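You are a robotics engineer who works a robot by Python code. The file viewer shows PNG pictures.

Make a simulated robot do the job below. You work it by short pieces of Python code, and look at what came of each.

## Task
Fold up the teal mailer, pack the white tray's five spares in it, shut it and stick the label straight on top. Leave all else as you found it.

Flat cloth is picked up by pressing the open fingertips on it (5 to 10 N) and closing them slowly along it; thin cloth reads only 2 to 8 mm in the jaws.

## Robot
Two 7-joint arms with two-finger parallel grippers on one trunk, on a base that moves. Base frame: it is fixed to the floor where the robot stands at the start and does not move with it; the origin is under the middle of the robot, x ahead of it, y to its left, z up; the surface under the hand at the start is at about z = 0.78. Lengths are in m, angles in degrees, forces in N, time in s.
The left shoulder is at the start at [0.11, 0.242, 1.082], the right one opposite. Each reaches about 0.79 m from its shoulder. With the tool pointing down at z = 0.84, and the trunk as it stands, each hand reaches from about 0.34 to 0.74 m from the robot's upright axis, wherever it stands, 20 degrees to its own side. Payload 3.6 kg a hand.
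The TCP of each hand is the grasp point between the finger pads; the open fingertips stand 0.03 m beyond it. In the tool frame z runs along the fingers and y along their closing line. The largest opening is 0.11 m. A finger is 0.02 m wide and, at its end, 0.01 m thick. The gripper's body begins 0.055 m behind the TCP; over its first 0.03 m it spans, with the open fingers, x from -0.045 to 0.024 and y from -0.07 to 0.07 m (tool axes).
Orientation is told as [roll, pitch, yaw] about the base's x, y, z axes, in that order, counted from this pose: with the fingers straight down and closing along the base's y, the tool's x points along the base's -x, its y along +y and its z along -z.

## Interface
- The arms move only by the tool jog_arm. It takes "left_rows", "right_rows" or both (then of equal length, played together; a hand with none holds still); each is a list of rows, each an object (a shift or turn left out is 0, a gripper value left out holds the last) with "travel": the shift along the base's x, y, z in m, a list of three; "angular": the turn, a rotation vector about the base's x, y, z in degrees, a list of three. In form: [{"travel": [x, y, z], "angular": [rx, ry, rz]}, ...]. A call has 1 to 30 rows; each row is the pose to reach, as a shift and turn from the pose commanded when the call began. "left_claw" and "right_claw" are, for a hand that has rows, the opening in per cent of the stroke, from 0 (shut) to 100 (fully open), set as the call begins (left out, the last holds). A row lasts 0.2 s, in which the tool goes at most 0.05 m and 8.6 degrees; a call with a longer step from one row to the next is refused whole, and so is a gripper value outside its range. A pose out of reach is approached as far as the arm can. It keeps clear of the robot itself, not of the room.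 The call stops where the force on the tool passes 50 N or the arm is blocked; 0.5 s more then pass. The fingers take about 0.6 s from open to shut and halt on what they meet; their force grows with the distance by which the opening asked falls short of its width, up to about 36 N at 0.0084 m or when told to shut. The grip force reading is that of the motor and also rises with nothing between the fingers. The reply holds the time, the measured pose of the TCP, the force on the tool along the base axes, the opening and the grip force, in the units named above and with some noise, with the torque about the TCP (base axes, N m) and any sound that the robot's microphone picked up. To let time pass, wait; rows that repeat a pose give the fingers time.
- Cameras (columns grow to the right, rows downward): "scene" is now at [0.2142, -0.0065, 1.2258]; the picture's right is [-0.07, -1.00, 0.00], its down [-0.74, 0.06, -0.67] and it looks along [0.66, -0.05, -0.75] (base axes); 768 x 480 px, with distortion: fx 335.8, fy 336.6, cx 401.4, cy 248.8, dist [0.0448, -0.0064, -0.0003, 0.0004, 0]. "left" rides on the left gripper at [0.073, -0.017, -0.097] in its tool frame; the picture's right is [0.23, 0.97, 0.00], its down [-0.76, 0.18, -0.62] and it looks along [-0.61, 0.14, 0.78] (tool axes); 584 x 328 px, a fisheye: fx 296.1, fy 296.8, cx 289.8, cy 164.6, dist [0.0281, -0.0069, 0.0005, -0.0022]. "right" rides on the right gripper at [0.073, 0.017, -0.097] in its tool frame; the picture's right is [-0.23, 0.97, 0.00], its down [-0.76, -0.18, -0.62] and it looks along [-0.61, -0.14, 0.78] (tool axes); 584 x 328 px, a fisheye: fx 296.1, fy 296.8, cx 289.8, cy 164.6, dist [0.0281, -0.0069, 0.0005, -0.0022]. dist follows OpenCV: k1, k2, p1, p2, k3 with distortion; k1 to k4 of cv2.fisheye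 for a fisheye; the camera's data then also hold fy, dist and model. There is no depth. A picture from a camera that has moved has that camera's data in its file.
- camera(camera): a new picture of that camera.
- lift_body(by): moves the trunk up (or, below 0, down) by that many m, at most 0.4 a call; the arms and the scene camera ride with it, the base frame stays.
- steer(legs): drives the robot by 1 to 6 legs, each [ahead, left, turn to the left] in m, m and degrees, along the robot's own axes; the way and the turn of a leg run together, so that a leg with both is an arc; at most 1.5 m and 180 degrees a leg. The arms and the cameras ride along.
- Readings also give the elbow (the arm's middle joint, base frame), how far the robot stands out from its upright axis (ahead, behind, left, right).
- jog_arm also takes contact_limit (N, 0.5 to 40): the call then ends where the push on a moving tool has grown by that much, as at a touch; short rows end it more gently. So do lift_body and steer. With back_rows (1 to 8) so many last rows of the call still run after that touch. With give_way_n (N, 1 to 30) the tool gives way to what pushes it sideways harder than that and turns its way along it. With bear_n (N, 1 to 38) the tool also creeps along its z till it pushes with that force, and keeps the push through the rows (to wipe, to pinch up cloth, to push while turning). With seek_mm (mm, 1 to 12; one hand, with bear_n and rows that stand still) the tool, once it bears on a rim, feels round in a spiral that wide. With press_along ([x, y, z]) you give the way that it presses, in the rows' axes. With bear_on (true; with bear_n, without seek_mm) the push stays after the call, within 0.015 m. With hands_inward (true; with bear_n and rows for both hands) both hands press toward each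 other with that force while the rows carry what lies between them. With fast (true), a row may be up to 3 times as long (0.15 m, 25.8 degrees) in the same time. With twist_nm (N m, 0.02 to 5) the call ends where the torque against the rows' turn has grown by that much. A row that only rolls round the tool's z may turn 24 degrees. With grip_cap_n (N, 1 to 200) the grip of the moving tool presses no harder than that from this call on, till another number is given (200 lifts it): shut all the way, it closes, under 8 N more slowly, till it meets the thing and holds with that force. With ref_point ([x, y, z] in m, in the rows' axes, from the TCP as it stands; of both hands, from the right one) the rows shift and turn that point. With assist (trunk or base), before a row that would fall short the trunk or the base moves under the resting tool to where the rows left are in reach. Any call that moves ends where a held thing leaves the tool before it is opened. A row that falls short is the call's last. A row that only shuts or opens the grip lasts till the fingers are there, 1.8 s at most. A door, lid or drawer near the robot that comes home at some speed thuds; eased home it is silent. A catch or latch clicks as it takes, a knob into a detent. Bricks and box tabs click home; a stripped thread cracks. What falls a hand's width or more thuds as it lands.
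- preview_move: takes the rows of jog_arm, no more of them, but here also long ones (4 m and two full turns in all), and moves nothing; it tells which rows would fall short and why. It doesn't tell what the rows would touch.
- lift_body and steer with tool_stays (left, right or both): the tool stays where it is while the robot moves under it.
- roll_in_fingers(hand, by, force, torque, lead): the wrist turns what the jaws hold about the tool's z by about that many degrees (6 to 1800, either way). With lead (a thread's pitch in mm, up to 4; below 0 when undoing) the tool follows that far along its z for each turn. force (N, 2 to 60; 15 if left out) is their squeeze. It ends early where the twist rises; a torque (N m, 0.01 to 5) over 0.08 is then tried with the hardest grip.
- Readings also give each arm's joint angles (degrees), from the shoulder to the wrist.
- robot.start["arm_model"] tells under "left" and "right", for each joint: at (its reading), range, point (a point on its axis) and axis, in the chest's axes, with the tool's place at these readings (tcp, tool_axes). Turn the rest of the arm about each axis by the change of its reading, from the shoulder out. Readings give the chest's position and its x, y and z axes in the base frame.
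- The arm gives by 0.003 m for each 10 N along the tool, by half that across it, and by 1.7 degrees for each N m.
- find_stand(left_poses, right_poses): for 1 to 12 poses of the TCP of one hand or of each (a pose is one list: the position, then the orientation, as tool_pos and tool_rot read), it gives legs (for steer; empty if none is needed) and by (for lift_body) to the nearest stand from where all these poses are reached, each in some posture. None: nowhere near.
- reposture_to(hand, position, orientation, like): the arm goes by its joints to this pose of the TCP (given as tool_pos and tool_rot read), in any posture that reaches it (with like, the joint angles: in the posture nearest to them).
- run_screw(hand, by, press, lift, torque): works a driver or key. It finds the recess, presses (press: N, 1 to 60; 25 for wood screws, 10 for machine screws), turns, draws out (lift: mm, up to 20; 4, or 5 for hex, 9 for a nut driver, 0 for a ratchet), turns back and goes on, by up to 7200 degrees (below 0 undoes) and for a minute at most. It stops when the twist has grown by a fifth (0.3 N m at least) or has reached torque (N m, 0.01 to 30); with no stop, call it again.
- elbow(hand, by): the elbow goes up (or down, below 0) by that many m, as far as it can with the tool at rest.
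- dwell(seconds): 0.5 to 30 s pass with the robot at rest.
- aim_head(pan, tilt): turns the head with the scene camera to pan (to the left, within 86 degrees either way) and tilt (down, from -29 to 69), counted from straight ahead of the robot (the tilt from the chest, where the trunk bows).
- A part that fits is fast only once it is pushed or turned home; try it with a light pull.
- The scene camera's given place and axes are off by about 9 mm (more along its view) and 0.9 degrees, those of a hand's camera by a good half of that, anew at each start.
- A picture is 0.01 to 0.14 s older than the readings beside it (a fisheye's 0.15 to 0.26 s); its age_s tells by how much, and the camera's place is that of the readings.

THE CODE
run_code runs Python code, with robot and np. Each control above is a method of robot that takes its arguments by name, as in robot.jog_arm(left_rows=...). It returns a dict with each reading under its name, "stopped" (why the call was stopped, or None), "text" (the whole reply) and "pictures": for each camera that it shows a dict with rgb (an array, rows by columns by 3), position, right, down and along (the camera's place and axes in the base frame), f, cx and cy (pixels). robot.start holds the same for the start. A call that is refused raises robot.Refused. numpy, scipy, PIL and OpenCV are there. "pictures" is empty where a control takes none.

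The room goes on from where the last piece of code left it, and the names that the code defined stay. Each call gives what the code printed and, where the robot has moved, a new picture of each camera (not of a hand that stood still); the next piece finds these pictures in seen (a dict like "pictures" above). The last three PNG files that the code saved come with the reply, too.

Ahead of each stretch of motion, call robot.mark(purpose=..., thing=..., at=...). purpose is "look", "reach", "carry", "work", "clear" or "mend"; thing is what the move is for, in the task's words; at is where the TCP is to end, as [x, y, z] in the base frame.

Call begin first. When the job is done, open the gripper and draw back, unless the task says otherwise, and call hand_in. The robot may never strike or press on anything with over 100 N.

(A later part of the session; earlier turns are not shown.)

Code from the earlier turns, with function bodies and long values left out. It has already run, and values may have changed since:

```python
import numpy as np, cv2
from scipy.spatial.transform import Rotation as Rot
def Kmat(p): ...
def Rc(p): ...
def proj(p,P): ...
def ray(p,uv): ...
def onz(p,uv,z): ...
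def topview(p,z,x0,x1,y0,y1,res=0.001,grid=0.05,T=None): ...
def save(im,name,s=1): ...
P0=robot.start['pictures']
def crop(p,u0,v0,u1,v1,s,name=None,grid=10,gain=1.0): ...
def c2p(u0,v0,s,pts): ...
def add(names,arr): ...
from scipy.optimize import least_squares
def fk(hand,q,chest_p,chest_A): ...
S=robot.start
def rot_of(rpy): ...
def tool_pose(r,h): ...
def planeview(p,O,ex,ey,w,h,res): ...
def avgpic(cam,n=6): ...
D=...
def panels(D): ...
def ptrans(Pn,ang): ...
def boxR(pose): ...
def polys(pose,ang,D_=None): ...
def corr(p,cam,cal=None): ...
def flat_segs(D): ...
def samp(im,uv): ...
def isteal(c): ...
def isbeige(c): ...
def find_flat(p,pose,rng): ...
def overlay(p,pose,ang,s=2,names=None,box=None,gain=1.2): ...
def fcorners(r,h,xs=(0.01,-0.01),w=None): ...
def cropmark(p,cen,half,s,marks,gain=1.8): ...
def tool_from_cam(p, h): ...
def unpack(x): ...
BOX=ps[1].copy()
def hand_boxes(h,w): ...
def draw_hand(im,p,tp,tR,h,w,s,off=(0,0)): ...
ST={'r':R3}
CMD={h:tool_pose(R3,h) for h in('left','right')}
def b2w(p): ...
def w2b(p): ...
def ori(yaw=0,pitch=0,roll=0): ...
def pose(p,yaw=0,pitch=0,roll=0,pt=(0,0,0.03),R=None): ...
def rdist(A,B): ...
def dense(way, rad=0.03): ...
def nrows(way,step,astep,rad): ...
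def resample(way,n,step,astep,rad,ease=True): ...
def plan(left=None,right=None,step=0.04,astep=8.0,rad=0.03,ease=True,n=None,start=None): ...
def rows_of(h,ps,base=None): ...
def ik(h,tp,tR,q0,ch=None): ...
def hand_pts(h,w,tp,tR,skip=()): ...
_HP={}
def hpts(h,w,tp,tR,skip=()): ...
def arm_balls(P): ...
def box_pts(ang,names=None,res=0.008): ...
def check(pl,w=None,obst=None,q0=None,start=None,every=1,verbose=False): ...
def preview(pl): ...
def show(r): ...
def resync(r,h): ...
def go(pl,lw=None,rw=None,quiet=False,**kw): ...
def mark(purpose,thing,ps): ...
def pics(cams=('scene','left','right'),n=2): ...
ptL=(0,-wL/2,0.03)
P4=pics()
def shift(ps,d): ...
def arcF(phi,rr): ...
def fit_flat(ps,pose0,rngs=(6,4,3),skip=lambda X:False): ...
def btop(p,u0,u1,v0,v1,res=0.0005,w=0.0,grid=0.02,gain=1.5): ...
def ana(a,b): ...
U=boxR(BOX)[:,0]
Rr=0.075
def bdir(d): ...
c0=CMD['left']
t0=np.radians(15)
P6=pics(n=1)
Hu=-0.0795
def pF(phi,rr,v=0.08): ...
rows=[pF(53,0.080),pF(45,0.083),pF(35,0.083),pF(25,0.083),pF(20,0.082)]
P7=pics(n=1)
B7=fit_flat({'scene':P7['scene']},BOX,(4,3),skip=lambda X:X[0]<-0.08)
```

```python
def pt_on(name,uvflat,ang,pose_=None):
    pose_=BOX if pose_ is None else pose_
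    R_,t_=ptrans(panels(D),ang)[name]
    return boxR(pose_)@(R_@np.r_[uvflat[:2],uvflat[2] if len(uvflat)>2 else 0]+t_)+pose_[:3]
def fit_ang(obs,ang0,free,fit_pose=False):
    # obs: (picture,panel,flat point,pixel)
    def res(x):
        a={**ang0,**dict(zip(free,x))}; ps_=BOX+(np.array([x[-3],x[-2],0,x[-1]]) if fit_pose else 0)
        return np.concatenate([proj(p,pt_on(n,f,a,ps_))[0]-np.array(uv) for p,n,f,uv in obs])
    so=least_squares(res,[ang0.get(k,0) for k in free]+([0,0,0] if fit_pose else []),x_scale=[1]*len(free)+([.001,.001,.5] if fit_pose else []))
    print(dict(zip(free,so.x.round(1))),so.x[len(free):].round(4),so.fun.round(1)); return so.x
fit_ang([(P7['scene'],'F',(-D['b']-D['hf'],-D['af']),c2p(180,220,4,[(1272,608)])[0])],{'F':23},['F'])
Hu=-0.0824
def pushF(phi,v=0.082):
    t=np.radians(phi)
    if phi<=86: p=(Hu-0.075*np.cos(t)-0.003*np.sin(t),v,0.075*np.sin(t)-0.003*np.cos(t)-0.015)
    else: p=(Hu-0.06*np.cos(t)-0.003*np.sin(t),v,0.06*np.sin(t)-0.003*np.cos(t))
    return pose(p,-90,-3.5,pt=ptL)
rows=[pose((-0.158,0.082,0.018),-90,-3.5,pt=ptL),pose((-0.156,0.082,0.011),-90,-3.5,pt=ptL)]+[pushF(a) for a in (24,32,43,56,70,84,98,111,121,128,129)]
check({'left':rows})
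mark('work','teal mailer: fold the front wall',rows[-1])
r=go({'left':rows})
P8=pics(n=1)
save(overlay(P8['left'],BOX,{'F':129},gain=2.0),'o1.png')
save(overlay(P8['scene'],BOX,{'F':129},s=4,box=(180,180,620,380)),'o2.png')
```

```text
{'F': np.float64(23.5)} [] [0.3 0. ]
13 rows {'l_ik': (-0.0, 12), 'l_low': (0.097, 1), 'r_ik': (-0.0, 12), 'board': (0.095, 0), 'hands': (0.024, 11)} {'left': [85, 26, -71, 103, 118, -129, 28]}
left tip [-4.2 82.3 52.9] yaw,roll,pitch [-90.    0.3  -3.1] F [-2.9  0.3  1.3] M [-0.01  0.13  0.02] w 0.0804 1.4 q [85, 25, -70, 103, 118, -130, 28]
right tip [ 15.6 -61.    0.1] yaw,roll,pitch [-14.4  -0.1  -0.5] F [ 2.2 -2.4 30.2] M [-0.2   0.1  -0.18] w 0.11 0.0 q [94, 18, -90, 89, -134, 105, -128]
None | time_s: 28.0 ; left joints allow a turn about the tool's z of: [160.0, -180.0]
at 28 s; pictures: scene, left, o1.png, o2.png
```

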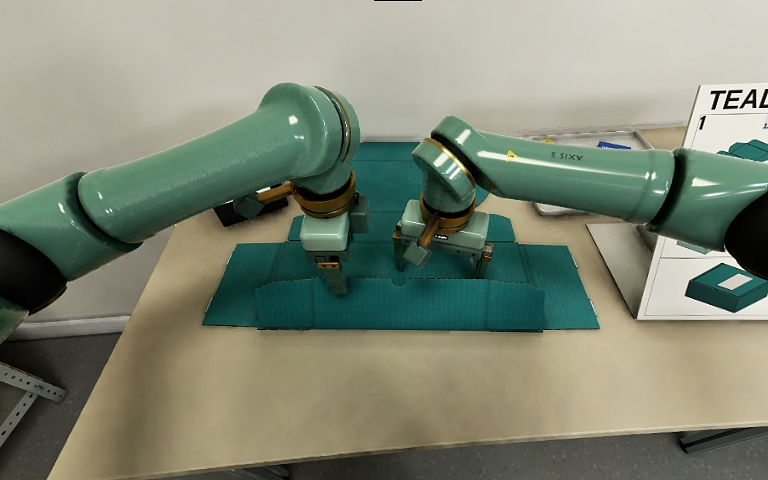

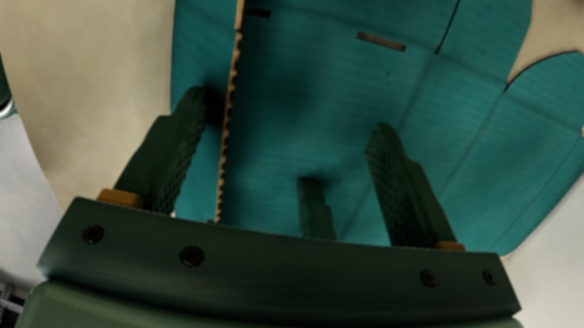

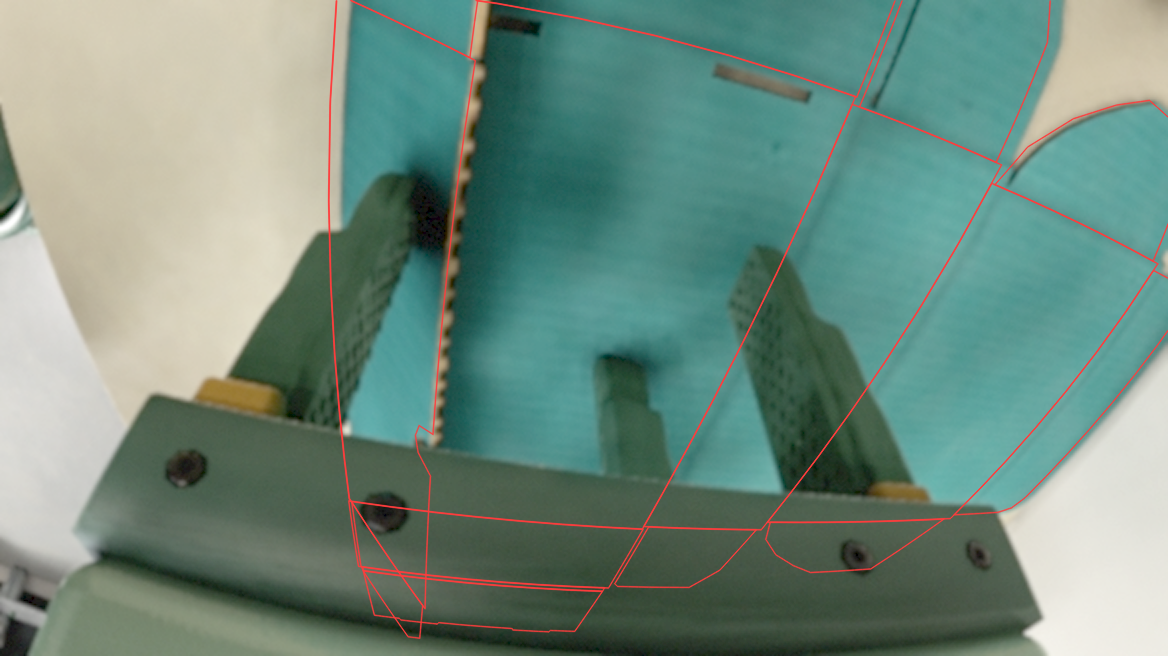

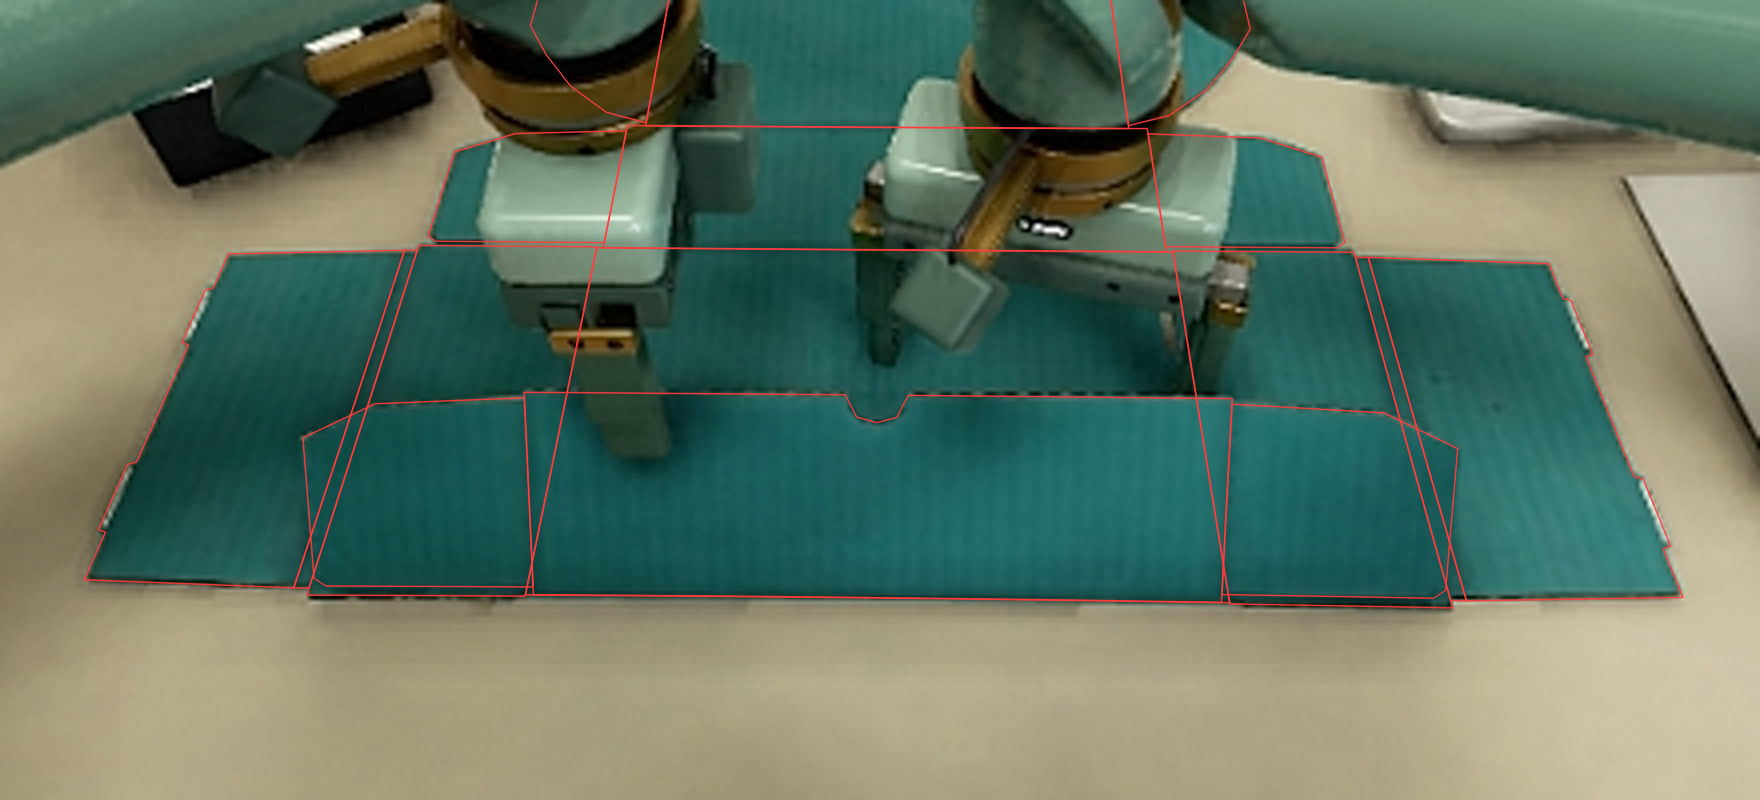

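```python
rows=[pushF(120),pushF(106),pushF(92),pose((-0.096,0.082,0.06),-90,-3.5,pt=ptL),pose((-0.102,0.082,0.06),-90,-3.5,pt=ptL)]
mark('work','teal mailer: let the front wall spring back',rows[-1])
r=go({'left':rows})
P8=pics(n=1)
save(overlay(P8['left'],BOX,{'F':90},gain=2.0),'o1.png')
save(overlay(P8['scene'],BOX,{'F':90},s=4,box=(180,180,620,380)),'o2.png')
```

```text
left tip [-58.7  82.   63.5] yaw,roll,pitch [-89.9   0.3  -3.5] F [-0.9 -1.9  0.3] M [ 0.01  0.01 -0.03] w 0.0804 0.2 q [87, 29, -74, 116, 123, -130, 39]
right tip [ 15.6 -61.    0.1] yaw,roll,pitch [-14.4  -0.1  -0.5] F [ 2.2 -3.2 30.6] M [-0.23  0.11 -0.17] w 0.11 0.0 q [94, 18, -90, 89, -134, 105, -128]
None | time_s: 29.3 ; left joints allow a turn about the tool's z of: [230.0, -180.0]
at 29 s; pictures: scene, left, o1.png, o2.png
```

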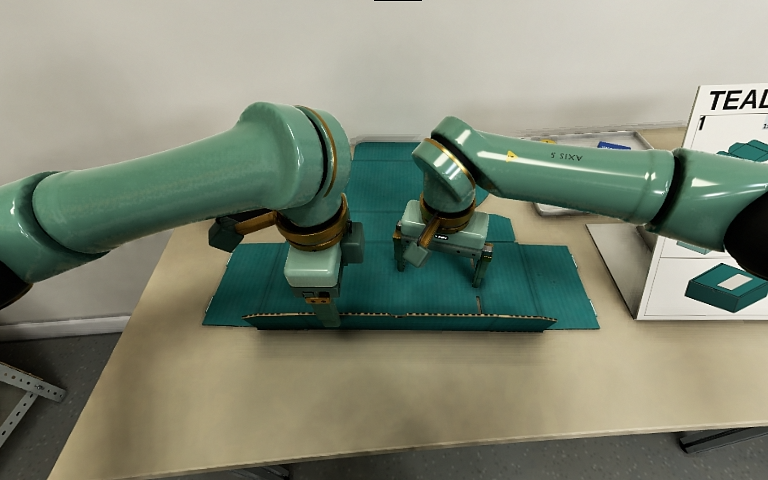

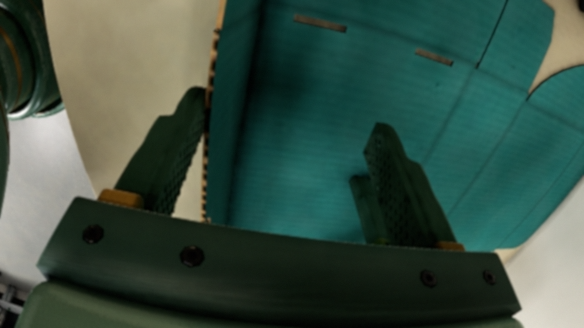

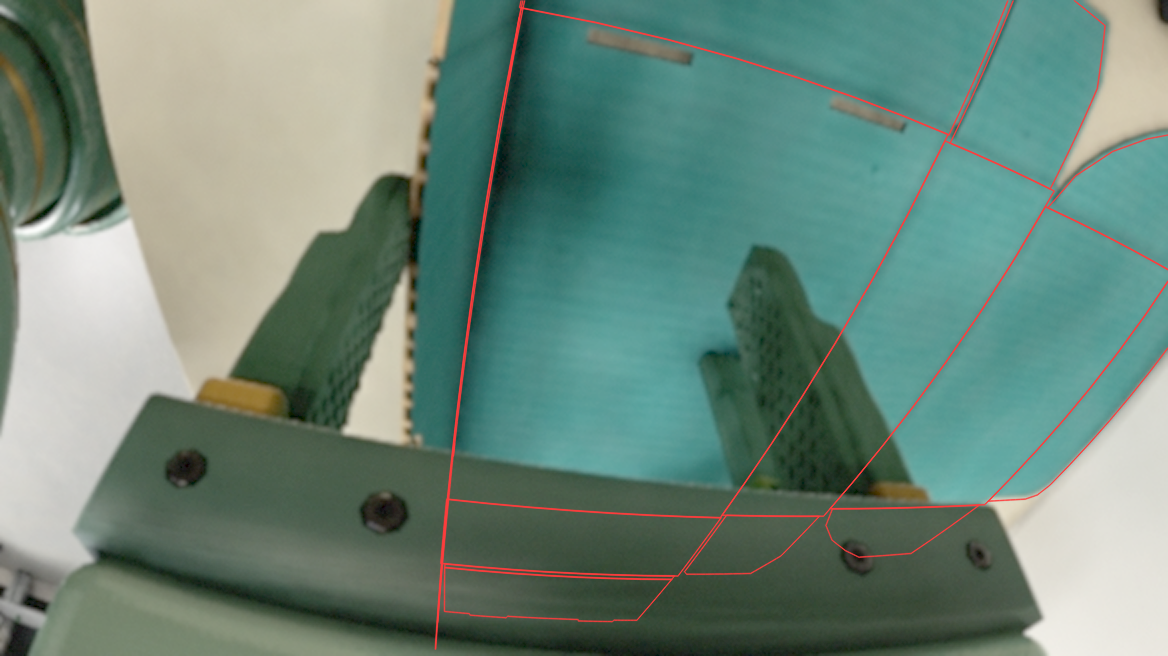

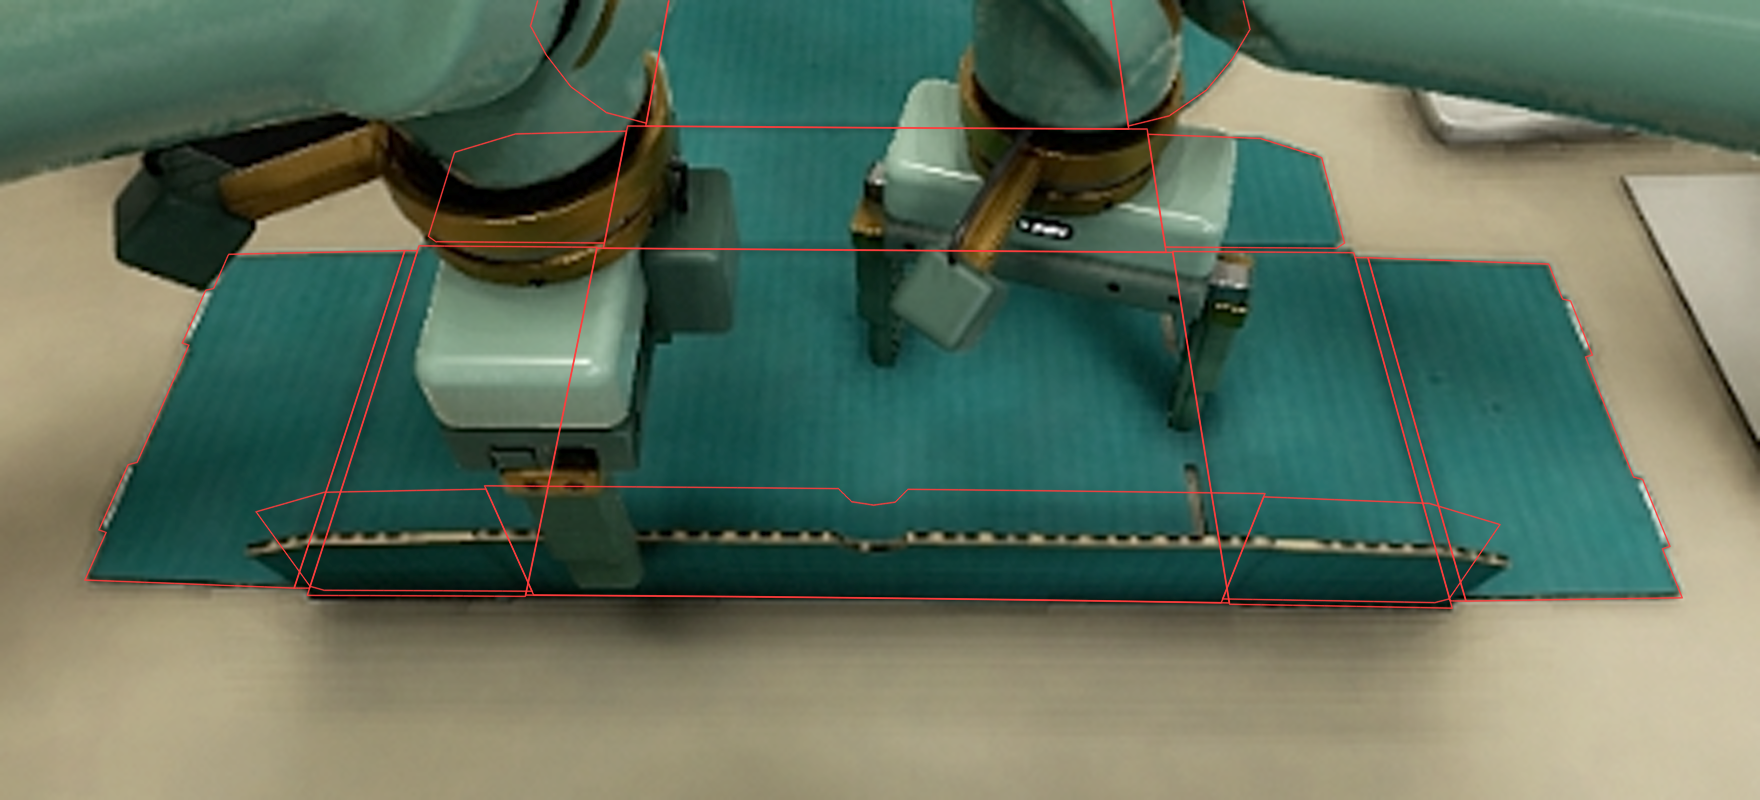

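```python
rows=[pose((-0.112,0.082,0.057),-90,-3.5,pt=ptL),pose((-0.125,0.082,0.052),-90,-3.5,pt=ptL),pose((-0.133,0.082,0.048),-90,-3.5,pt=ptL)]
mark('work','teal mailer: let the front wall spring back',rows[-1])
r=go({'left':rows})
P8=pics(n=1)
save(overlay(P8['left'],BOX,{'F':65},gain=2.0),'o1.png')
save(overlay(P8['scene'],BOX,{'F':65},s=4,box=(180,180,620,380)),'o2.png')
```

```text
left tip [-91.5  81.5  50.5] yaw,roll,pitch [-89.9   0.3  -3.4] F [0.9 0.6 0.2] M [-0.   -0.01  0.  ] w 0.0803 0.1 q [86, 30, -76, 122, 121, -128, 44]
right tip [ 15.6 -61.    0.1] yaw,roll,pitch [-14.4  -0.1  -0.5] F [ 1.6 -1.9 30.4] M [-0.18  0.07 -0.2 ] w 0.11 0.1 q [94, 18, -90, 89, -134, 105, -128]
None | time_s: 30.4 ; left joints allow a turn about the tool's z of: [230.0, -140.0]
at 30 s; pictures: scene, left, o1.png, o2.png
```

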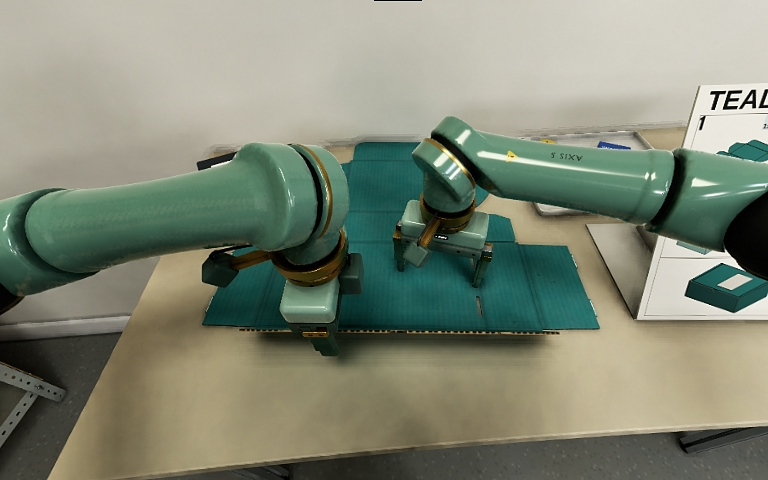

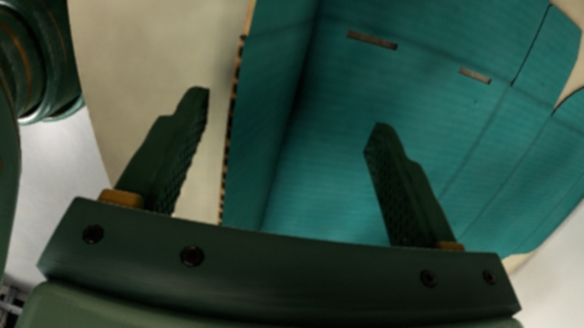

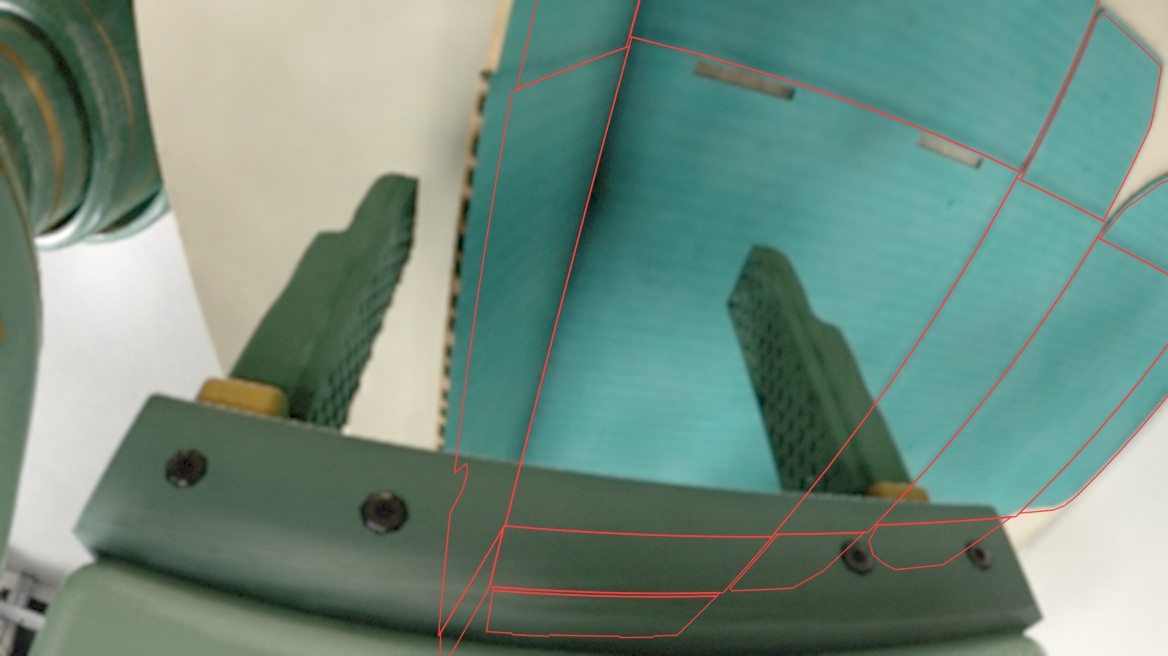

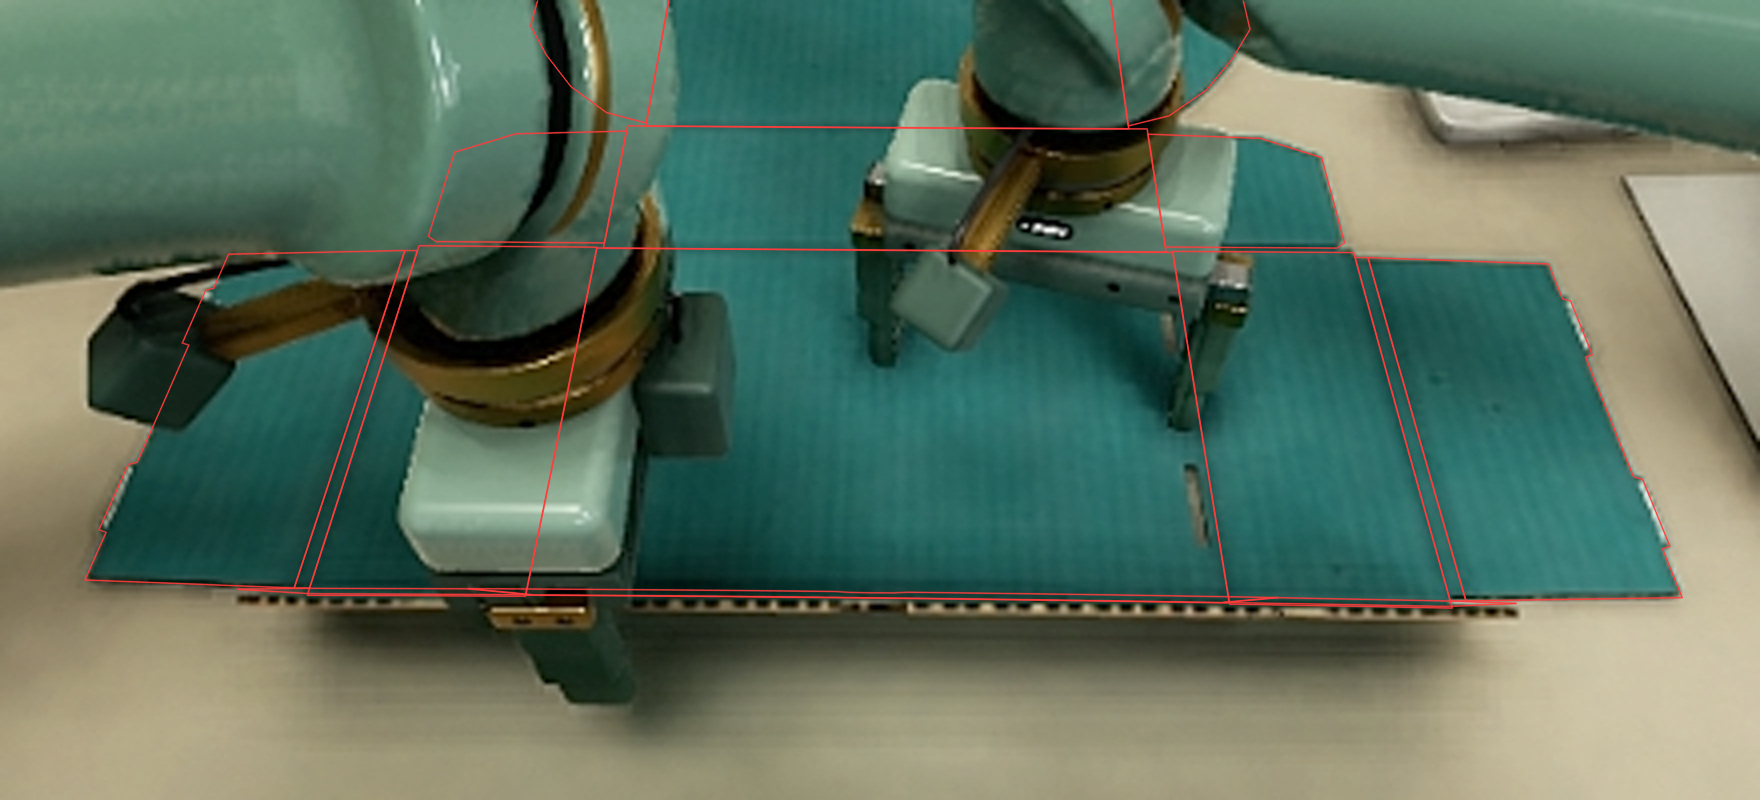

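```python
ANG={'F':62.5}
wL=0.11; ptF=(0,wL/2,0.03)
u1=D['b']+D['hb']; u2=u1+D['dl']
print(u1,u2)
save(btop(P4['scene'],0.1,0.42,0.05,0.42,0.0004),'o1.png')
A=pose((0.312,0.140,-0.002),-71,3,pt=ptF); Bq=pose((-0.13,0.15,0.04),-90,3,pt=ptF); Cq=pose((0.0824,0.15,0.205),-90,3,pt=ptF)
def rpy(R): return Rot.from_matrix(R@np.diag([-1.,1,-1])).as_euler('xyz',degrees=True)
def pl7(ps): return np.r_[ps[0],rpy(ps[1])].round(4).tolist()
print(robot.find_stand(left_poses=[pl7(A),pl7(Bq),pl7(Cq)]))
print(robot.preview_move(left_rows=rows_of('left',[shift(CMD['left'],(0,0,0.06)),shift(A,(0,0,0.05)),A]))['text'])
for d in (0,0.03,0.05,0.07):
    r_=ST['r']; ch=(np.array(r_['chest position'])+d*boxR(BOX)[:,0],r_['chest axes'])
    print(d,[ (np.round(q).tolist(),round(e,4)) for q,e,_ in [ik('left',*X,r_['left_joint angles'],ch) for X in (A,Cq,Bq)]])
```

```text
0.15910260856122288 0.31997696805828424
{'stopped': None, 'text': 'legs: [[0.075, -0.075, 0.0], [0.0, 0.0, -60.0]]\nby: -0.1', 'legs': [[0.075, -0.075, 0.0], [0.0, 0.0, -60.0]], 'by': -0.1, 'pictures': {}}
left hand would fall short: row 2, 3 (row 2: the arm is stretched; short by 0.091 m and 5.0 degrees; no clear posture reaches the last pose from here; it does with the base 0.1 m ahead and 0.0 to the left and the trunk moved by -0.15; with assist the robot looks for a place from which the rows are in reach)
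0 [([94.0, -3.0, -60.0, 15.0, 84.0, -96.0, -26.0], np.float64(0.0705)), ([110.0, 30.0, -74.0, 87.0, 153.0, -143.0, 25.0], np.float64(0.0)), ([83.0, 46.0, -77.0, 142.0, 125.0, -124.0, 47.0], np.float64(0.0))]
0.03 [([94.0, -5.0, -60.0, 11.0, 87.0, -96.0, -28.0], np.float64(0.0457)), ([110.0, 34.0, -75.0, 96.0, 154.0, -141.0, 29.0], np.float64(0.0)), ([84.0, 46.0, -79.0, 143.0, 125.0, -123.0, 52.0], np.float64(0.0246))]
0.05 [([94.0, -5.0, -60.0, 11.0, 88.0, -99.0, -26.0], np.float64(0.0314)), ([111.0, 36.0, -75.0, 101.0, 156.0, -139.0, 32.0], np.float64(0.0)), ([84.0, 46.0, -81.0, 143.0, 124.0, -122.0, 55.0], np.float64(0.0457))]
0.07 [([94.0, -6.0, -60.0, 11.0, 91.0, -103.0, -24.0], np.float64(0.0171)), ([111.0, 37.0, -75.0, 106.0, 156.0, -138.0, 34.0], np.float64(0.0)), ([85.0, 46.0, -83.0, 143.0, 123.0, -122.0, 59.0], np.float64(0.0669))]
at 30 s; pictures: scene, o1.png
```

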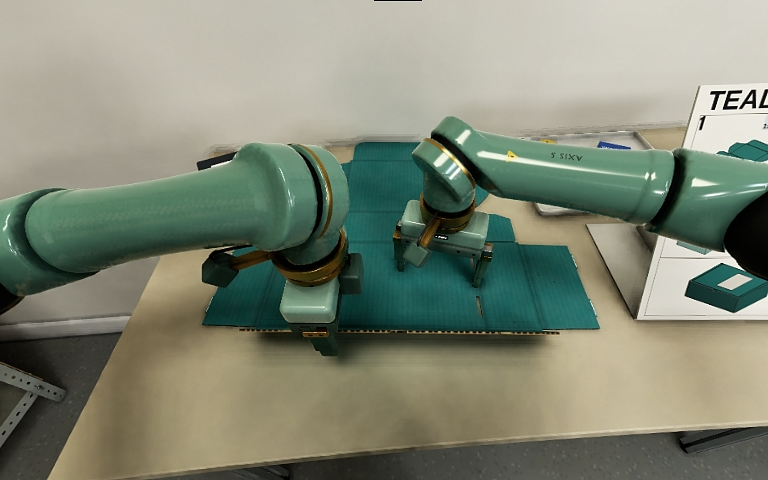

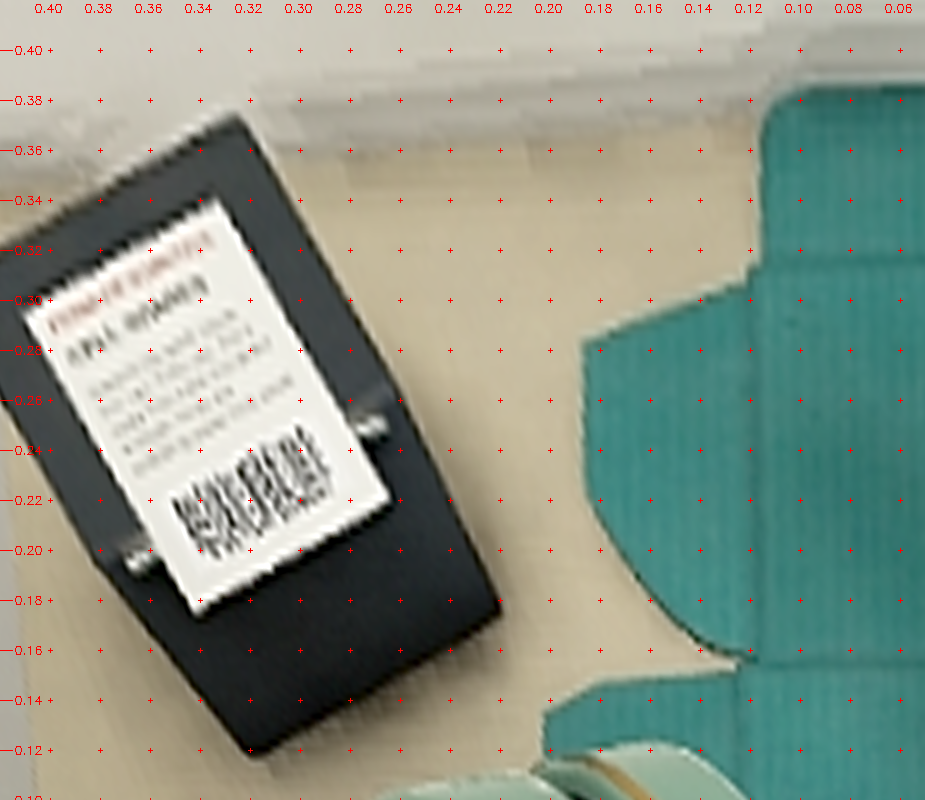

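```python
def chest_after(ahead,left,turn,dz=0):
    r_=ST['r']; x,y,hd=r_['robot x, y, heading']; O=np.array([x,y,0]); Rz=Rot.from_euler('z',turn,degrees=True).as_matrix()
    d=Rot.from_euler('z',hd,degrees=True).apply([ahead,left,dz])
    return (Rz@(np.array(r_['chest position'])-O)+O+d,(np.array(r_['chest axes'])@Rz.T).tolist())
class Sim:
    def __init__(s,ch): s.ch=ch
    def __enter__(s):
        s.old=ST['r']; r_=dict(s.old); r_['chest position'],r_['chest axes']=s.ch; ST['r']=r_
    def __exit__(s,*a): ST['r']=s.old
def oriT(yaw,tp=0,tr=0): return ori(yaw)@Rot.from_euler('yx',[tp,tr],degrees=True).as_matrix()
print((oriT(-15,-10)[:,2]@boxR(BOX)).round(2),(oriT(-75,0,3)[:,2]@boxR(BOX)).round(2))
Hold=pose((-0.033,-0.015,0.002),R=oriT(-15,-10))
b_=D['b']
def sweep(th,w=0.11):
    # far pad's tip edge, for chord angle th
    t=np.radians(th); Re=0.2215; pit=np.interp(th,[0,25,90,170],[2.5,3,18,35]); yaw=np.interp(th,[0,30,80],[-75,-75,-90]); v=np.interp(th,[0,30,90],[0.143,0.143,0.150])
    dz=np.interp(th,[0,70,110],[0.014,0.014,0.0]); dr=np.interp(th,[70,110,170],[0,0.016,0.028])
    Re=Re-(v-0.143)*0.35
    p=np.array([b_+(Re-dr)*np.cos(t)+0.003*np.sin(t),v,(Re-dr)*np.sin(t)-0.003*np.cos(t)-dz])
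    return pose(p,pt=(0,w/2,0.03),R=Rot.from_rotvec(boxR(BOX)[:,1]*np.radians(pit)).as_matrix()@ori(yaw))
A=pose((0.308,0.143,-0.002),pt=ptF,R=Rot.from_rotvec(boxR(BOX)[:,1]*np.radians(2.5)).as_matrix()@ori(-75))
Rout=pose((-0.11,-0.285,0.06),-20)
for st in [(0.02,0,-25),(0.0,0,-30)]:
  with Sim(chest_after(*st)):
    print(st)
    q=check({'left':[A]},{'left':0.11},start={'left':A,'right':Hold})
    for th in (30,60,90,105,115,130,150,170):
        Rr_=Hold if th<=115 else Rout
        a={'F':62,'B':th-8,'lid':12}
        q=check({'left':[sweep(th)],'right':[Rr_]},{'left':0.11},obst=box_pts(a,['B','lid','T','wR','eBL','eBR']),q0=q)
```

```text
[ 0.17 -0.04 -0.98] [-0.05 -0.01 -1.  ]
(0.02, 0, -25)
1 rows {'l_ik': (-0.0, 0), 'l_low': (0.085, 0), 'r_ik': (-0.0, 0), 'board': (0.183, 0), 'hands': (0.119, 0)} {'left': [81, 41, -54, 50, 105, -118, -8]}
1 rows {'l_ik': (-0.0, 0), 'l_obst': (0.039, 0), 'l_fing': (0.019, 0), 'l_low': (0.18, 0), 'r_ik': (-0.0, 0), 'board': (0.183, 0), 'r_obst': (0.117, 0), 'r_fing': (0.089, 0), 'r_low': (0.084, 0), 'hands': (0.142, 0)} {'left': [89, 49, -57, 65, 126, -138, 14], 'right': [90, -20, -92, 74, -148, 108, -129]}
1 rows {'l_ik': (-0.0, 0), 'l_obst': (0.004, 0), 'l_fing': (0.023, 0), 'l_low': (0.258, 0), 'r_ik': (-0.0, 0), 'board': (0.183, 0), 'r_obst': (0.113, 0), 'r_fing': (0.089, 0), 'r_low': (0.084, 0), 'hands': (0.119, 0)} {'left': [115, 61, -87, 82, 159, -143, 22], 'right': [90, -20, -92, 74, -148, 108, -129]}
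1 rows {'l_ik': (-0.035, 0), 'l_obst': (0.003, 0), 'l_fing': (0.026, 0), 'l_low': (0.284, 0), 'r_ik': (-0.0, 0), 'board': (0.183, 0), 'r_obst': (0.079, 0), 'r_fing': (0.089, 0), 'r_low': (0.084, 0), 'hands': (0.098, 0)} {'left': [167, 61, -146, 104, 163, -120, 4], 'right': [90, -20, -92, 74, -148, 108, -129]}
1 rows {'l_ik': (-0.049, 0), 'l_obst': (0.01, 0), 'l_fing': (0.026, 0), 'l_low': (0.275, 0), 'r_ik': (-0.0, 0), 'board': (0.183, 0), 'r_obst': (0.034, 0), 'r_fing': (0.081, 0), 'r_low': (0.084, 0), 'hands': (0.091, 0)} {'left': [169, 67, -146, 114, 163, -122, 13], 'right': [90, -20, -92, 74, -148, 108, -129]}
1 rows {'l_ik': (-0.051, 0), 'l_obst': (0.024, 0), 'l_fing': (0.026, 0), 'l_low': (0.261, 0), 'r_ik': (-0.0, 0), 'board': (0.183, 0), 'r_obst': (-0.012, 0), 'r_fing': (0.056, 0), 'r_low': (0.084, 0), 'hands': (0.082, 0)} {'left': [169, 71, -145, 120, 163, -123, 18], 'right': [90, -20, -92, 74, -148, 108, -129]}
1 rows {'l_ik': (-0.04, 0), 'l_obst': (0.051, 0), 'l_fing': (0.026, 0), 'l_low': (0.228, 0), 'r_ik': (-0.0, 0), 'board': (0.083, 0), 'r_obst': (0.049, 0), 'r_fing': (0.049, 0), 'r_low': (0.148, 0), 'hands': (0.323, 0)} {'left': [169, 76, -146, 129, 163, -120, 23], 'right': [97, 29, -85, 111, -134, 115, -142]}
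1 rows {'l_ik': (-0.001, 0), 'l_obst': (0.085, 0), 'l_fing': (0.026, 0), 'l_low': (0.17, 0), 'r_ik': (-0.0, 0), 'board': (0.083, 0), 'r_obst': (0.054, 0), 'r_fing': (0.033, 0), 'r_low': (0.148, 0), 'hands': (0.314, 0)} {'left': [162, 82, -146, 136, 163, -115, 23], 'right': [97, 29, -85, 111, -134, 115, -142]}
1 rows {'l_ik': (-0.0, 0), 'l_obst': (0.069, 0), 'l_fing': (0.026, 0), 'l_low': (0.102, 0), 'r_ik': (-0.0, 0), 'board': (0.083, 0), 'r_obst': (0.113, 0), 'r_fing': (0.046, 0), 'r_low': (0.148, 0), 'hands': (0.314, 0)} {'left': [146, 82, -146, 136, 149, -103, 14], 'right': [97, 29, -85, 111, -134, 115, -142]}
(0.0, 0, -30)
1 rows {'l_ik': (-0.0, 0), 'l_low': (0.085, 0), 'r_ik': (-0.068, 0), 'board': (0.187, 0), 'hands': (0.126, 0)} {'left': [80, 47, -52, 48, 105, -116, -12]}
1 rows {'l_ik': (-0.0, 0), 'l_obst': (0.039, 0), 'l_fing': (0.019, 0), 'l_low': (0.18, 0), 'r_ik': (-0.068, 0), 'board': (0.187, 0), 'r_obst': (0.117, 0), 'r_fing': (0.089, 0), 'r_low': (0.084, 0), 'hands': (0.159, 0)} {'left': [87, 55, -55, 63, 126, -137, 10], 'right': [88, -22, -90, 63, -150, 106, -137]}
1 rows {'l_ik': (-0.0, 0), 'l_obst': (0.004, 0), 'l_fing': (0.023, 0), 'l_low': (0.258, 0), 'r_ik': (-0.068, 0), 'board': (0.187, 0), 'r_obst': (0.113, 0), 'r_fing': (0.089, 0), 'r_low': (0.084, 0), 'hands': (0.119, 0)} {'left': [112, 67, -81, 80, 161, -150, 25], 'right': [88, -22, -90, 63, -150, 106, -137]}
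1 rows {'l_ik': (-0.041, 0), 'l_obst': (0.003, 0), 'l_fing': (0.026, 0), 'l_low': (0.284, 0), 'r_ik': (-0.068, 0), 'board': (0.187, 0), 'r_obst': (0.079, 0), 'r_fing': (0.089, 0), 'r_low': (0.084, 0), 'hands': (0.13, 0)} {'left': [169, 70, -146, 102, 163, -131, 12], 'right': [88, -22, -90, 63, -150, 106, -137]}
1 rows {'l_ik': (-0.07, 0), 'l_obst': (0.01, 0), 'l_fing': (0.026, 0), 'l_low': (0.275, 0), 'r_ik': (-0.068, 0), 'board': (0.187, 0), 'r_obst': (0.021, 0), 'r_fing': (0.081, 0), 'r_low': (0.084, 0), 'hands': (0.109, 0)} {'left': [169, 77, -144, 113, 163, -137, 25], 'right': [88, -22, -90, 63, -150, 106, -137]}
1 rows {'l_ik': (-0.079, 0), 'l_obst': (0.024, 0), 'l_fing': (0.026, 0), 'l_low': (0.261, 0), 'r_ik': (-0.068, 0), 'board': (0.187, 0), 'r_obst': (-0.021, 0), 'r_fing': (0.056, 0), 'r_low': (0.084, 0), 'hands': (0.098, 0)} {'left': [169, 81, -142, 119, 163, -139, 32], 'right': [88, -22, -90, 63, -150, 106, -137]}
1 rows {'l_ik': (-0.077, 0), 'l_obst': (0.051, 0), 'l_fing': (0.026, 0), 'l_low': (0.228, 0), 'r_ik': (-0.0, 0), 'board': (0.083, 0), 'r_obst': (0.049, 0), 'r_fing': (0.049, 0), 'r_low': (0.148, 0), 'hands': (0.323, 0)} {'left': [169, 87, -141, 127, 163, -138, 38], 'right': [96, 19, -84, 99, -136, 117, -149]}
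1 rows {'l_ik': (-0.0, 0), 'l_obst': (0.085, 0), 'l_fing': (0.026, 0), 'l_low': (0.17, 0), 'r_ik': (-0.0, 0), 'board': (0.083, 0), 'r_obst': (0.054, 0), 'r_fing': (0.033, 0), 'r_low': (0.148, 0), 'hands': (0.314, 0)} {'left': [37, 100, -24, 135, 163, -115, 18], 'right': [96, 19, -84, 99, -136, 117, -149]}
1 rows {'l_ik': (-0.0, 0), 'l_obst': (0.069, 0), 'l_fing': (0.026, 0), 'l_low': (0.102, 0), 'r_ik': (-0.0, 0), 'board': (0.083, 0), 'r_obst': (0.113, 0), 'r_fing': (0.046, 0), 'r_low': (0.148, 0), 'hands': (0.314, 0)} {'left': [35, 96, -36, 135, 151, -106, 12], 'right': [96, 19, -84, 99, -136, 117, -149]}
at 30 s; pictures: none, as the robot has not moved
```

```python
_hb=hand_boxes
def hand_boxes(h,w):
    s=-1 if h=='left' else 1; B=[]; I=np.eye(3)
    def bx(x,y,z,n): B.append((np.array([np.mean(x),np.mean(y),np.mean(z)]),np.abs([x[1]-x[0],y[1]-y[0],z[1]-z[0]])/2,I,n))
    for k in(1,-1):
        bx((-.01,.01),(k*w/2,k*(w/2+.010)),(.005,.03),'tip'); bx((-.01,.01),(k*w/2,k*(w/2+.016)),(-.075,.005),'finger')
    bx((-.025,.025),(-.059,.059),(-.105,-.055),'body'); bx((-.046,-.02),(-.025,.025),(-.105,-.056),'body')
    bx((-.043,.043),(-.043,.043),(-.135,-.108),'wrist')
    Rr=(Rc(P0[h])@tool_pose(S,h)[1]).T
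    B.append((np.array([.073,s*.017,-.097])-0.012*Rr[:,2],np.array([.016,.016,.015]),Rr,'cam'))
    bx((.04,.085),(s*.017-.01,s*.017+.01),(-.135,-.11),'cam')
    return B
_HP.clear()
p=P7['scene']; im=crop(p,180,180,520,400,4,grid=0,gain=1.5)
draw_hand(im,p,*pose((-0.1177,0.0785,0.031),-89.2,-3.3),'left',0.08,4,(180,180)); save(im,'o1.png')
def Rv(a): return Rot.from_rotvec(boxR(BOX)[:,1]*np.radians(a)).as_matrix()
def Ru(a): return Rot.from_rotvec(boxR(BOX)[:,0]*np.radians(a)).as_matrix()
def sweep(th,w=0.11):
    t=np.radians(th); Re=0.2215; pit=np.interp(th,[0,25,60,110,140,170],[2.5,3,0,0,5,15]); yaw=np.interp(th,[0,30,80],[-75,-75,-90]); v=np.interp(th,[0,30,70],[0.143,0.145,0.152])
    dz=np.interp(th,[0,70,110],[0.014,0.014,0.0]); dr=np.interp(th,[70,110,170],[0,0.016,0.028])
    Re=Re-(v-0.143)*0.35
    p=np.array([b_+(Re-dr)*np.cos(t)+0.003*np.sin(t),v,(Re-dr)*np.sin(t)-0.003*np.cos(t)-dz])
    return pose(p,pt=(0,w/2,0.03),R=Rv(pit)@ori(yaw))
for st in [(0.105,0,0),(0.08,0,-8)]:
  with Sim(chest_after(*st)):
    print(st)
    q=check({'left':[A]},{'left':0.11},start={'left':A,'right':Hold})
    for th in (30,50,70,90,105,115,130,150,170):
        Rr_=Hold if th<=115 else Rout; w=0.11 if th<=90 else 0.04
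        a={'F':62,'B':th-8,'lid':12}
        q=check({'left':[sweep(th,w)],'right':[Rr_]},{'left':w},obst=box_pts(a,['B','lid','T','wR','eBL','eBR']),q0=q)
```

```text
(0.105, 0, 0)
1 rows {'l_ik': (-0.0, 0), 'l_low': (0.085, 0), 'r_ik': (-0.0, 0), 'board': (0.023, 0), 'hands': (0.14, 0)} {'left': [87, 6, -60, 40, 98, -118, -8]}
1 rows {'l_ik': (-0.0, 0), 'l_obst': (0.05, 0), 'l_fing': (0.021, 0), 'l_low': (0.181, 0), 'r_ik': (-0.0, 0), 'board': (0.023, 0), 'r_obst': (0.124, 0), 'r_fing': (0.089, 0), 'r_low': (0.084, 0), 'hands': (0.176, 0)} {'left': [92, 15, -60, 61, 121, -139, 18], 'right': [93, 12, -96, 120, -151, 116, -94]}
1 rows {'l_ik': (-0.0, 0), 'l_obst': (0.035, 0), 'l_fing': (0.024, 0), 'l_low': (0.24, 0), 'r_ik': (-0.0, 0), 'board': (0.023, 0), 'r_obst': (0.124, 0), 'r_fing': (0.089, 0), 'r_low': (0.084, 0), 'hands': (0.148, 0)} {'left': [98, 25, -65, 81, 138, -144, 29], 'right': [93, 12, -96, 120, -151, 116, -94]}
1 rows {'l_ik': (-0.0, 0), 'l_obst': (0.021, 0), 'l_fing': (0.028, 0), 'l_low': (0.278, 0), 'r_ik': (-0.0, 0), 'board': (0.023, 0), 'r_obst': (0.115, 0), 'r_fing': (0.089, 0), 'r_low': (0.084, 0), 'hands': (0.12, 0)} {'left': [104, 34, -69, 99, 150, -143, 36], 'right': [93, 12, -96, 120, -151, 116, -94]}
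1 rows {'l_ik': (-0.0, 0), 'l_obst': (0.017, 0), 'l_fing': (0.028, 0), 'l_low': (0.291, 0), 'r_ik': (-0.0, 0), 'board': (0.023, 0), 'r_obst': (0.048, 0), 'r_fing': (0.089, 0), 'r_low': (0.084, 0), 'hands': (0.095, 0)} {'left': [111, 41, -74, 116, 154, -134, 38], 'right': [93, 12, -96, 120, -151, 116, -94]}
1 rows {'l_ik': (-0.0, 0), 'l_obst': (0.003, 0), 'l_fing': (0.028, 0), 'l_low': (0.284, 0), 'r_ik': (-0.0, 0), 'board': (0.023, 0), 'r_obst': (0.001, 0), 'r_fing': (0.081, 0), 'r_low': (0.084, 0), 'hands': (0.085, 0)} {'left': [111, 42, -74, 121, 154, -133, 40], 'right': [93, 12, -96, 120, -151, 116, -94]}
1 rows {'l_ik': (-0.0, 0), 'l_obst': (0.005, 0), 'l_fing': (0.028, 0), 'l_low': (0.271, 0), 'r_ik': (-0.0, 0), 'board': (0.023, 0), 'r_obst': (-0.033, 0), 'r_fing': (0.056, 0), 'r_low': (0.084, 0), 'hands': (0.07, 0)} {'left': [110, 44, -74, 128, 153, -130, 43], 'right': [93, 12, -96, 120, -151, 116, -94]}
1 rows {'l_ik': (-0.0, 0), 'l_obst': (0.027, 0), 'l_fing': (0.028, 0), 'l_low': (0.239, 0), 'r_ik': (-0.061, 0), 'board': (0.08, 0), 'r_obst': (0.059, 0), 'r_fing': (0.049, 0), 'r_low': (0.148, 0), 'hands': (0.33, 0)} {'left': [106, 45, -74, 136, 151, -125, 47], 'right': [97, 80, -88, 143, -129, 108, -122]}
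1 rows {'l_ik': (-0.0, 0), 'l_obst': (0.06, 0), 'l_fing': (0.028, 0), 'l_low': (0.181, 0), 'r_ik': (-0.061, 0), 'board': (0.08, 0), 'r_obst': (0.059, 0), 'r_fing': (0.033, 0), 'r_low': (0.148, 0), 'hands': (0.322, 0)} {'left': [97, 46, -76, 143, 143, -121, 49], 'right': [97, 80, -88, 143, -129, 108, -122]}
1 rows {'l_ik': (-0.0, 0), 'l_obst': (0.079, 0), 'l_fing': (0.028, 0), 'l_low': (0.111, 0), 'r_ik': (-0.061, 0), 'board': (0.08, 0), 'r_obst': (0.115, 0), 'r_fing': (0.046, 0), 'r_low': (0.148, 0), 'hands': (0.321, 0)} {'left': [84, 47, -79, 141, 133, -120, 45], 'right': [98, 80, -89, 143, -129, 108, -122]}
(0.08, 0, -8)
1 rows {'l_ik': (-0.0, 0), 'l_low': (0.085, 0), 'r_ik': (-0.0, 0), 'board': (0.066, 0), 'hands': (0.142, 0)} {'left': [85, 18, -58, 47, 101, -120, -5]}
1 rows {'l_ik': (-0.0, 0), 'l_obst': (0.05, 0), 'l_fing': (0.021, 0), 'l_low': (0.181, 0), 'r_ik': (-0.0, 0), 'board': (0.066, 0), 'r_obst': (0.124, 0), 'r_fing': (0.089, 0), 'r_low': (0.084, 0), 'hands': (0.172, 0)} {'left': [91, 27, -60, 66, 123, -138, 19], 'right': [94, 3, -96, 108, -148, 112, -103]}
1 rows {'l_ik': (-0.0, 0), 'l_obst': (0.035, 0), 'l_fing': (0.024, 0), 'l_low': (0.24, 0), 'r_ik': (-0.0, 0), 'board': (0.066, 0), 'r_obst': (0.124, 0), 'r_fing': (0.089, 0), 'r_low': (0.084, 0), 'hands': (0.148, 0)} {'left': [97, 36, -65, 85, 139, -143, 29], 'right': [94, 3, -96, 108, -148, 112, -103]}
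1 rows {'l_ik': (-0.0, 0), 'l_obst': (0.021, 0), 'l_fing': (0.028, 0), 'l_low': (0.278, 0), 'r_ik': (-0.0, 0), 'board': (0.066, 0), 'r_obst': (0.115, 0), 'r_fing': (0.089, 0), 'r_low': (0.084, 0), 'hands': (0.12, 0)} {'left': [104, 45, -69, 102, 151, -143, 35], 'right': [94, 3, -96, 108, -148, 112, -103]}
1 rows {'l_ik': (-0.0, 0), 'l_obst': (0.017, 0), 'l_fing': (0.028, 0), 'l_low': (0.291, 0), 'r_ik': (-0.0, 0), 'board': (0.066, 0), 'r_obst': (0.087, 0), 'r_fing': (0.089, 0), 'r_low': (0.084, 0), 'hands': (0.095, 0)} {'left': [112, 52, -75, 119, 155, -135, 38], 'right': [94, 3, -96, 108, -148, 112, -103]}
1 rows {'l_ik': (-0.0, 0), 'l_obst': (0.003, 0), 'l_fing': (0.028, 0), 'l_low': (0.284, 0), 'r_ik': (-0.0, 0), 'board': (0.066, 0), 'r_obst': (0.03, 0), 'r_fing': (0.081, 0), 'r_low': (0.084, 0), 'hands': (0.085, 0)} {'left': [112, 54, -74, 123, 155, -133, 39], 'right': [94, 3, -96, 108, -148, 112, -103]}
1 rows {'l_ik': (-0.0, 0), 'l_obst': (0.005, 0), 'l_fing': (0.028, 0), 'l_low': (0.271, 0), 'r_ik': (-0.0, 0), 'board': (0.066, 0), 'r_obst': (-0.015, 0), 'r_fing': (0.056, 0), 'r_low': (0.084, 0), 'hands': (0.07, 0)} {'left': [111, 56, -74, 130, 155, -130, 42], 'right': [94, 3, -96, 108, -148, 112, -103]}
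1 rows {'l_ik': (-0.0, 0), 'l_obst': (0.027, 0), 'l_fing': (0.028, 0), 'l_low': (0.239, 0), 'r_ik': (-0.0, 0), 'board': (0.083, 0), 'r_obst': (0.059, 0), 'r_fing': (0.049, 0), 'r_low': (0.148, 0), 'hands': (0.33, 0)} {'left': [107, 58, -74, 139, 152, -125, 45], 'right': [99, 62, -88, 141, -130, 109, -124]}
1 rows {'l_ik': (-0.014, 0), 'l_obst': (0.06, 0), 'l_fing': (0.028, 0), 'l_low': (0.181, 0), 'r_ik': (-0.0, 0), 'board': (0.083, 0), 'r_obst': (0.059, 0), 'r_fing': (0.033, 0), 'r_low': (0.148, 0), 'hands': (0.322, 0)} {'left': [97, 59, -76, 143, 143, -119, 46], 'right': [99, 62, -88, 141, -130, 109, -124]}
1 rows {'l_ik': (-0.005, 0), 'l_obst': (0.079, 0), 'l_fing': (0.028, 0), 'l_low': (0.111, 0), 'r_ik': (-0.0, 0), 'board': (0.083, 0), 'r_obst': (0.115, 0), 'r_fing': (0.046, 0), 'r_low': (0.148, 0), 'hands': (0.321, 0)} {'left': [83, 59, -79, 143, 131, -115, 41], 'right': [99, 62, -88, 141, -130, 109, -124]}
at 30 s; pictures: o1.png
```

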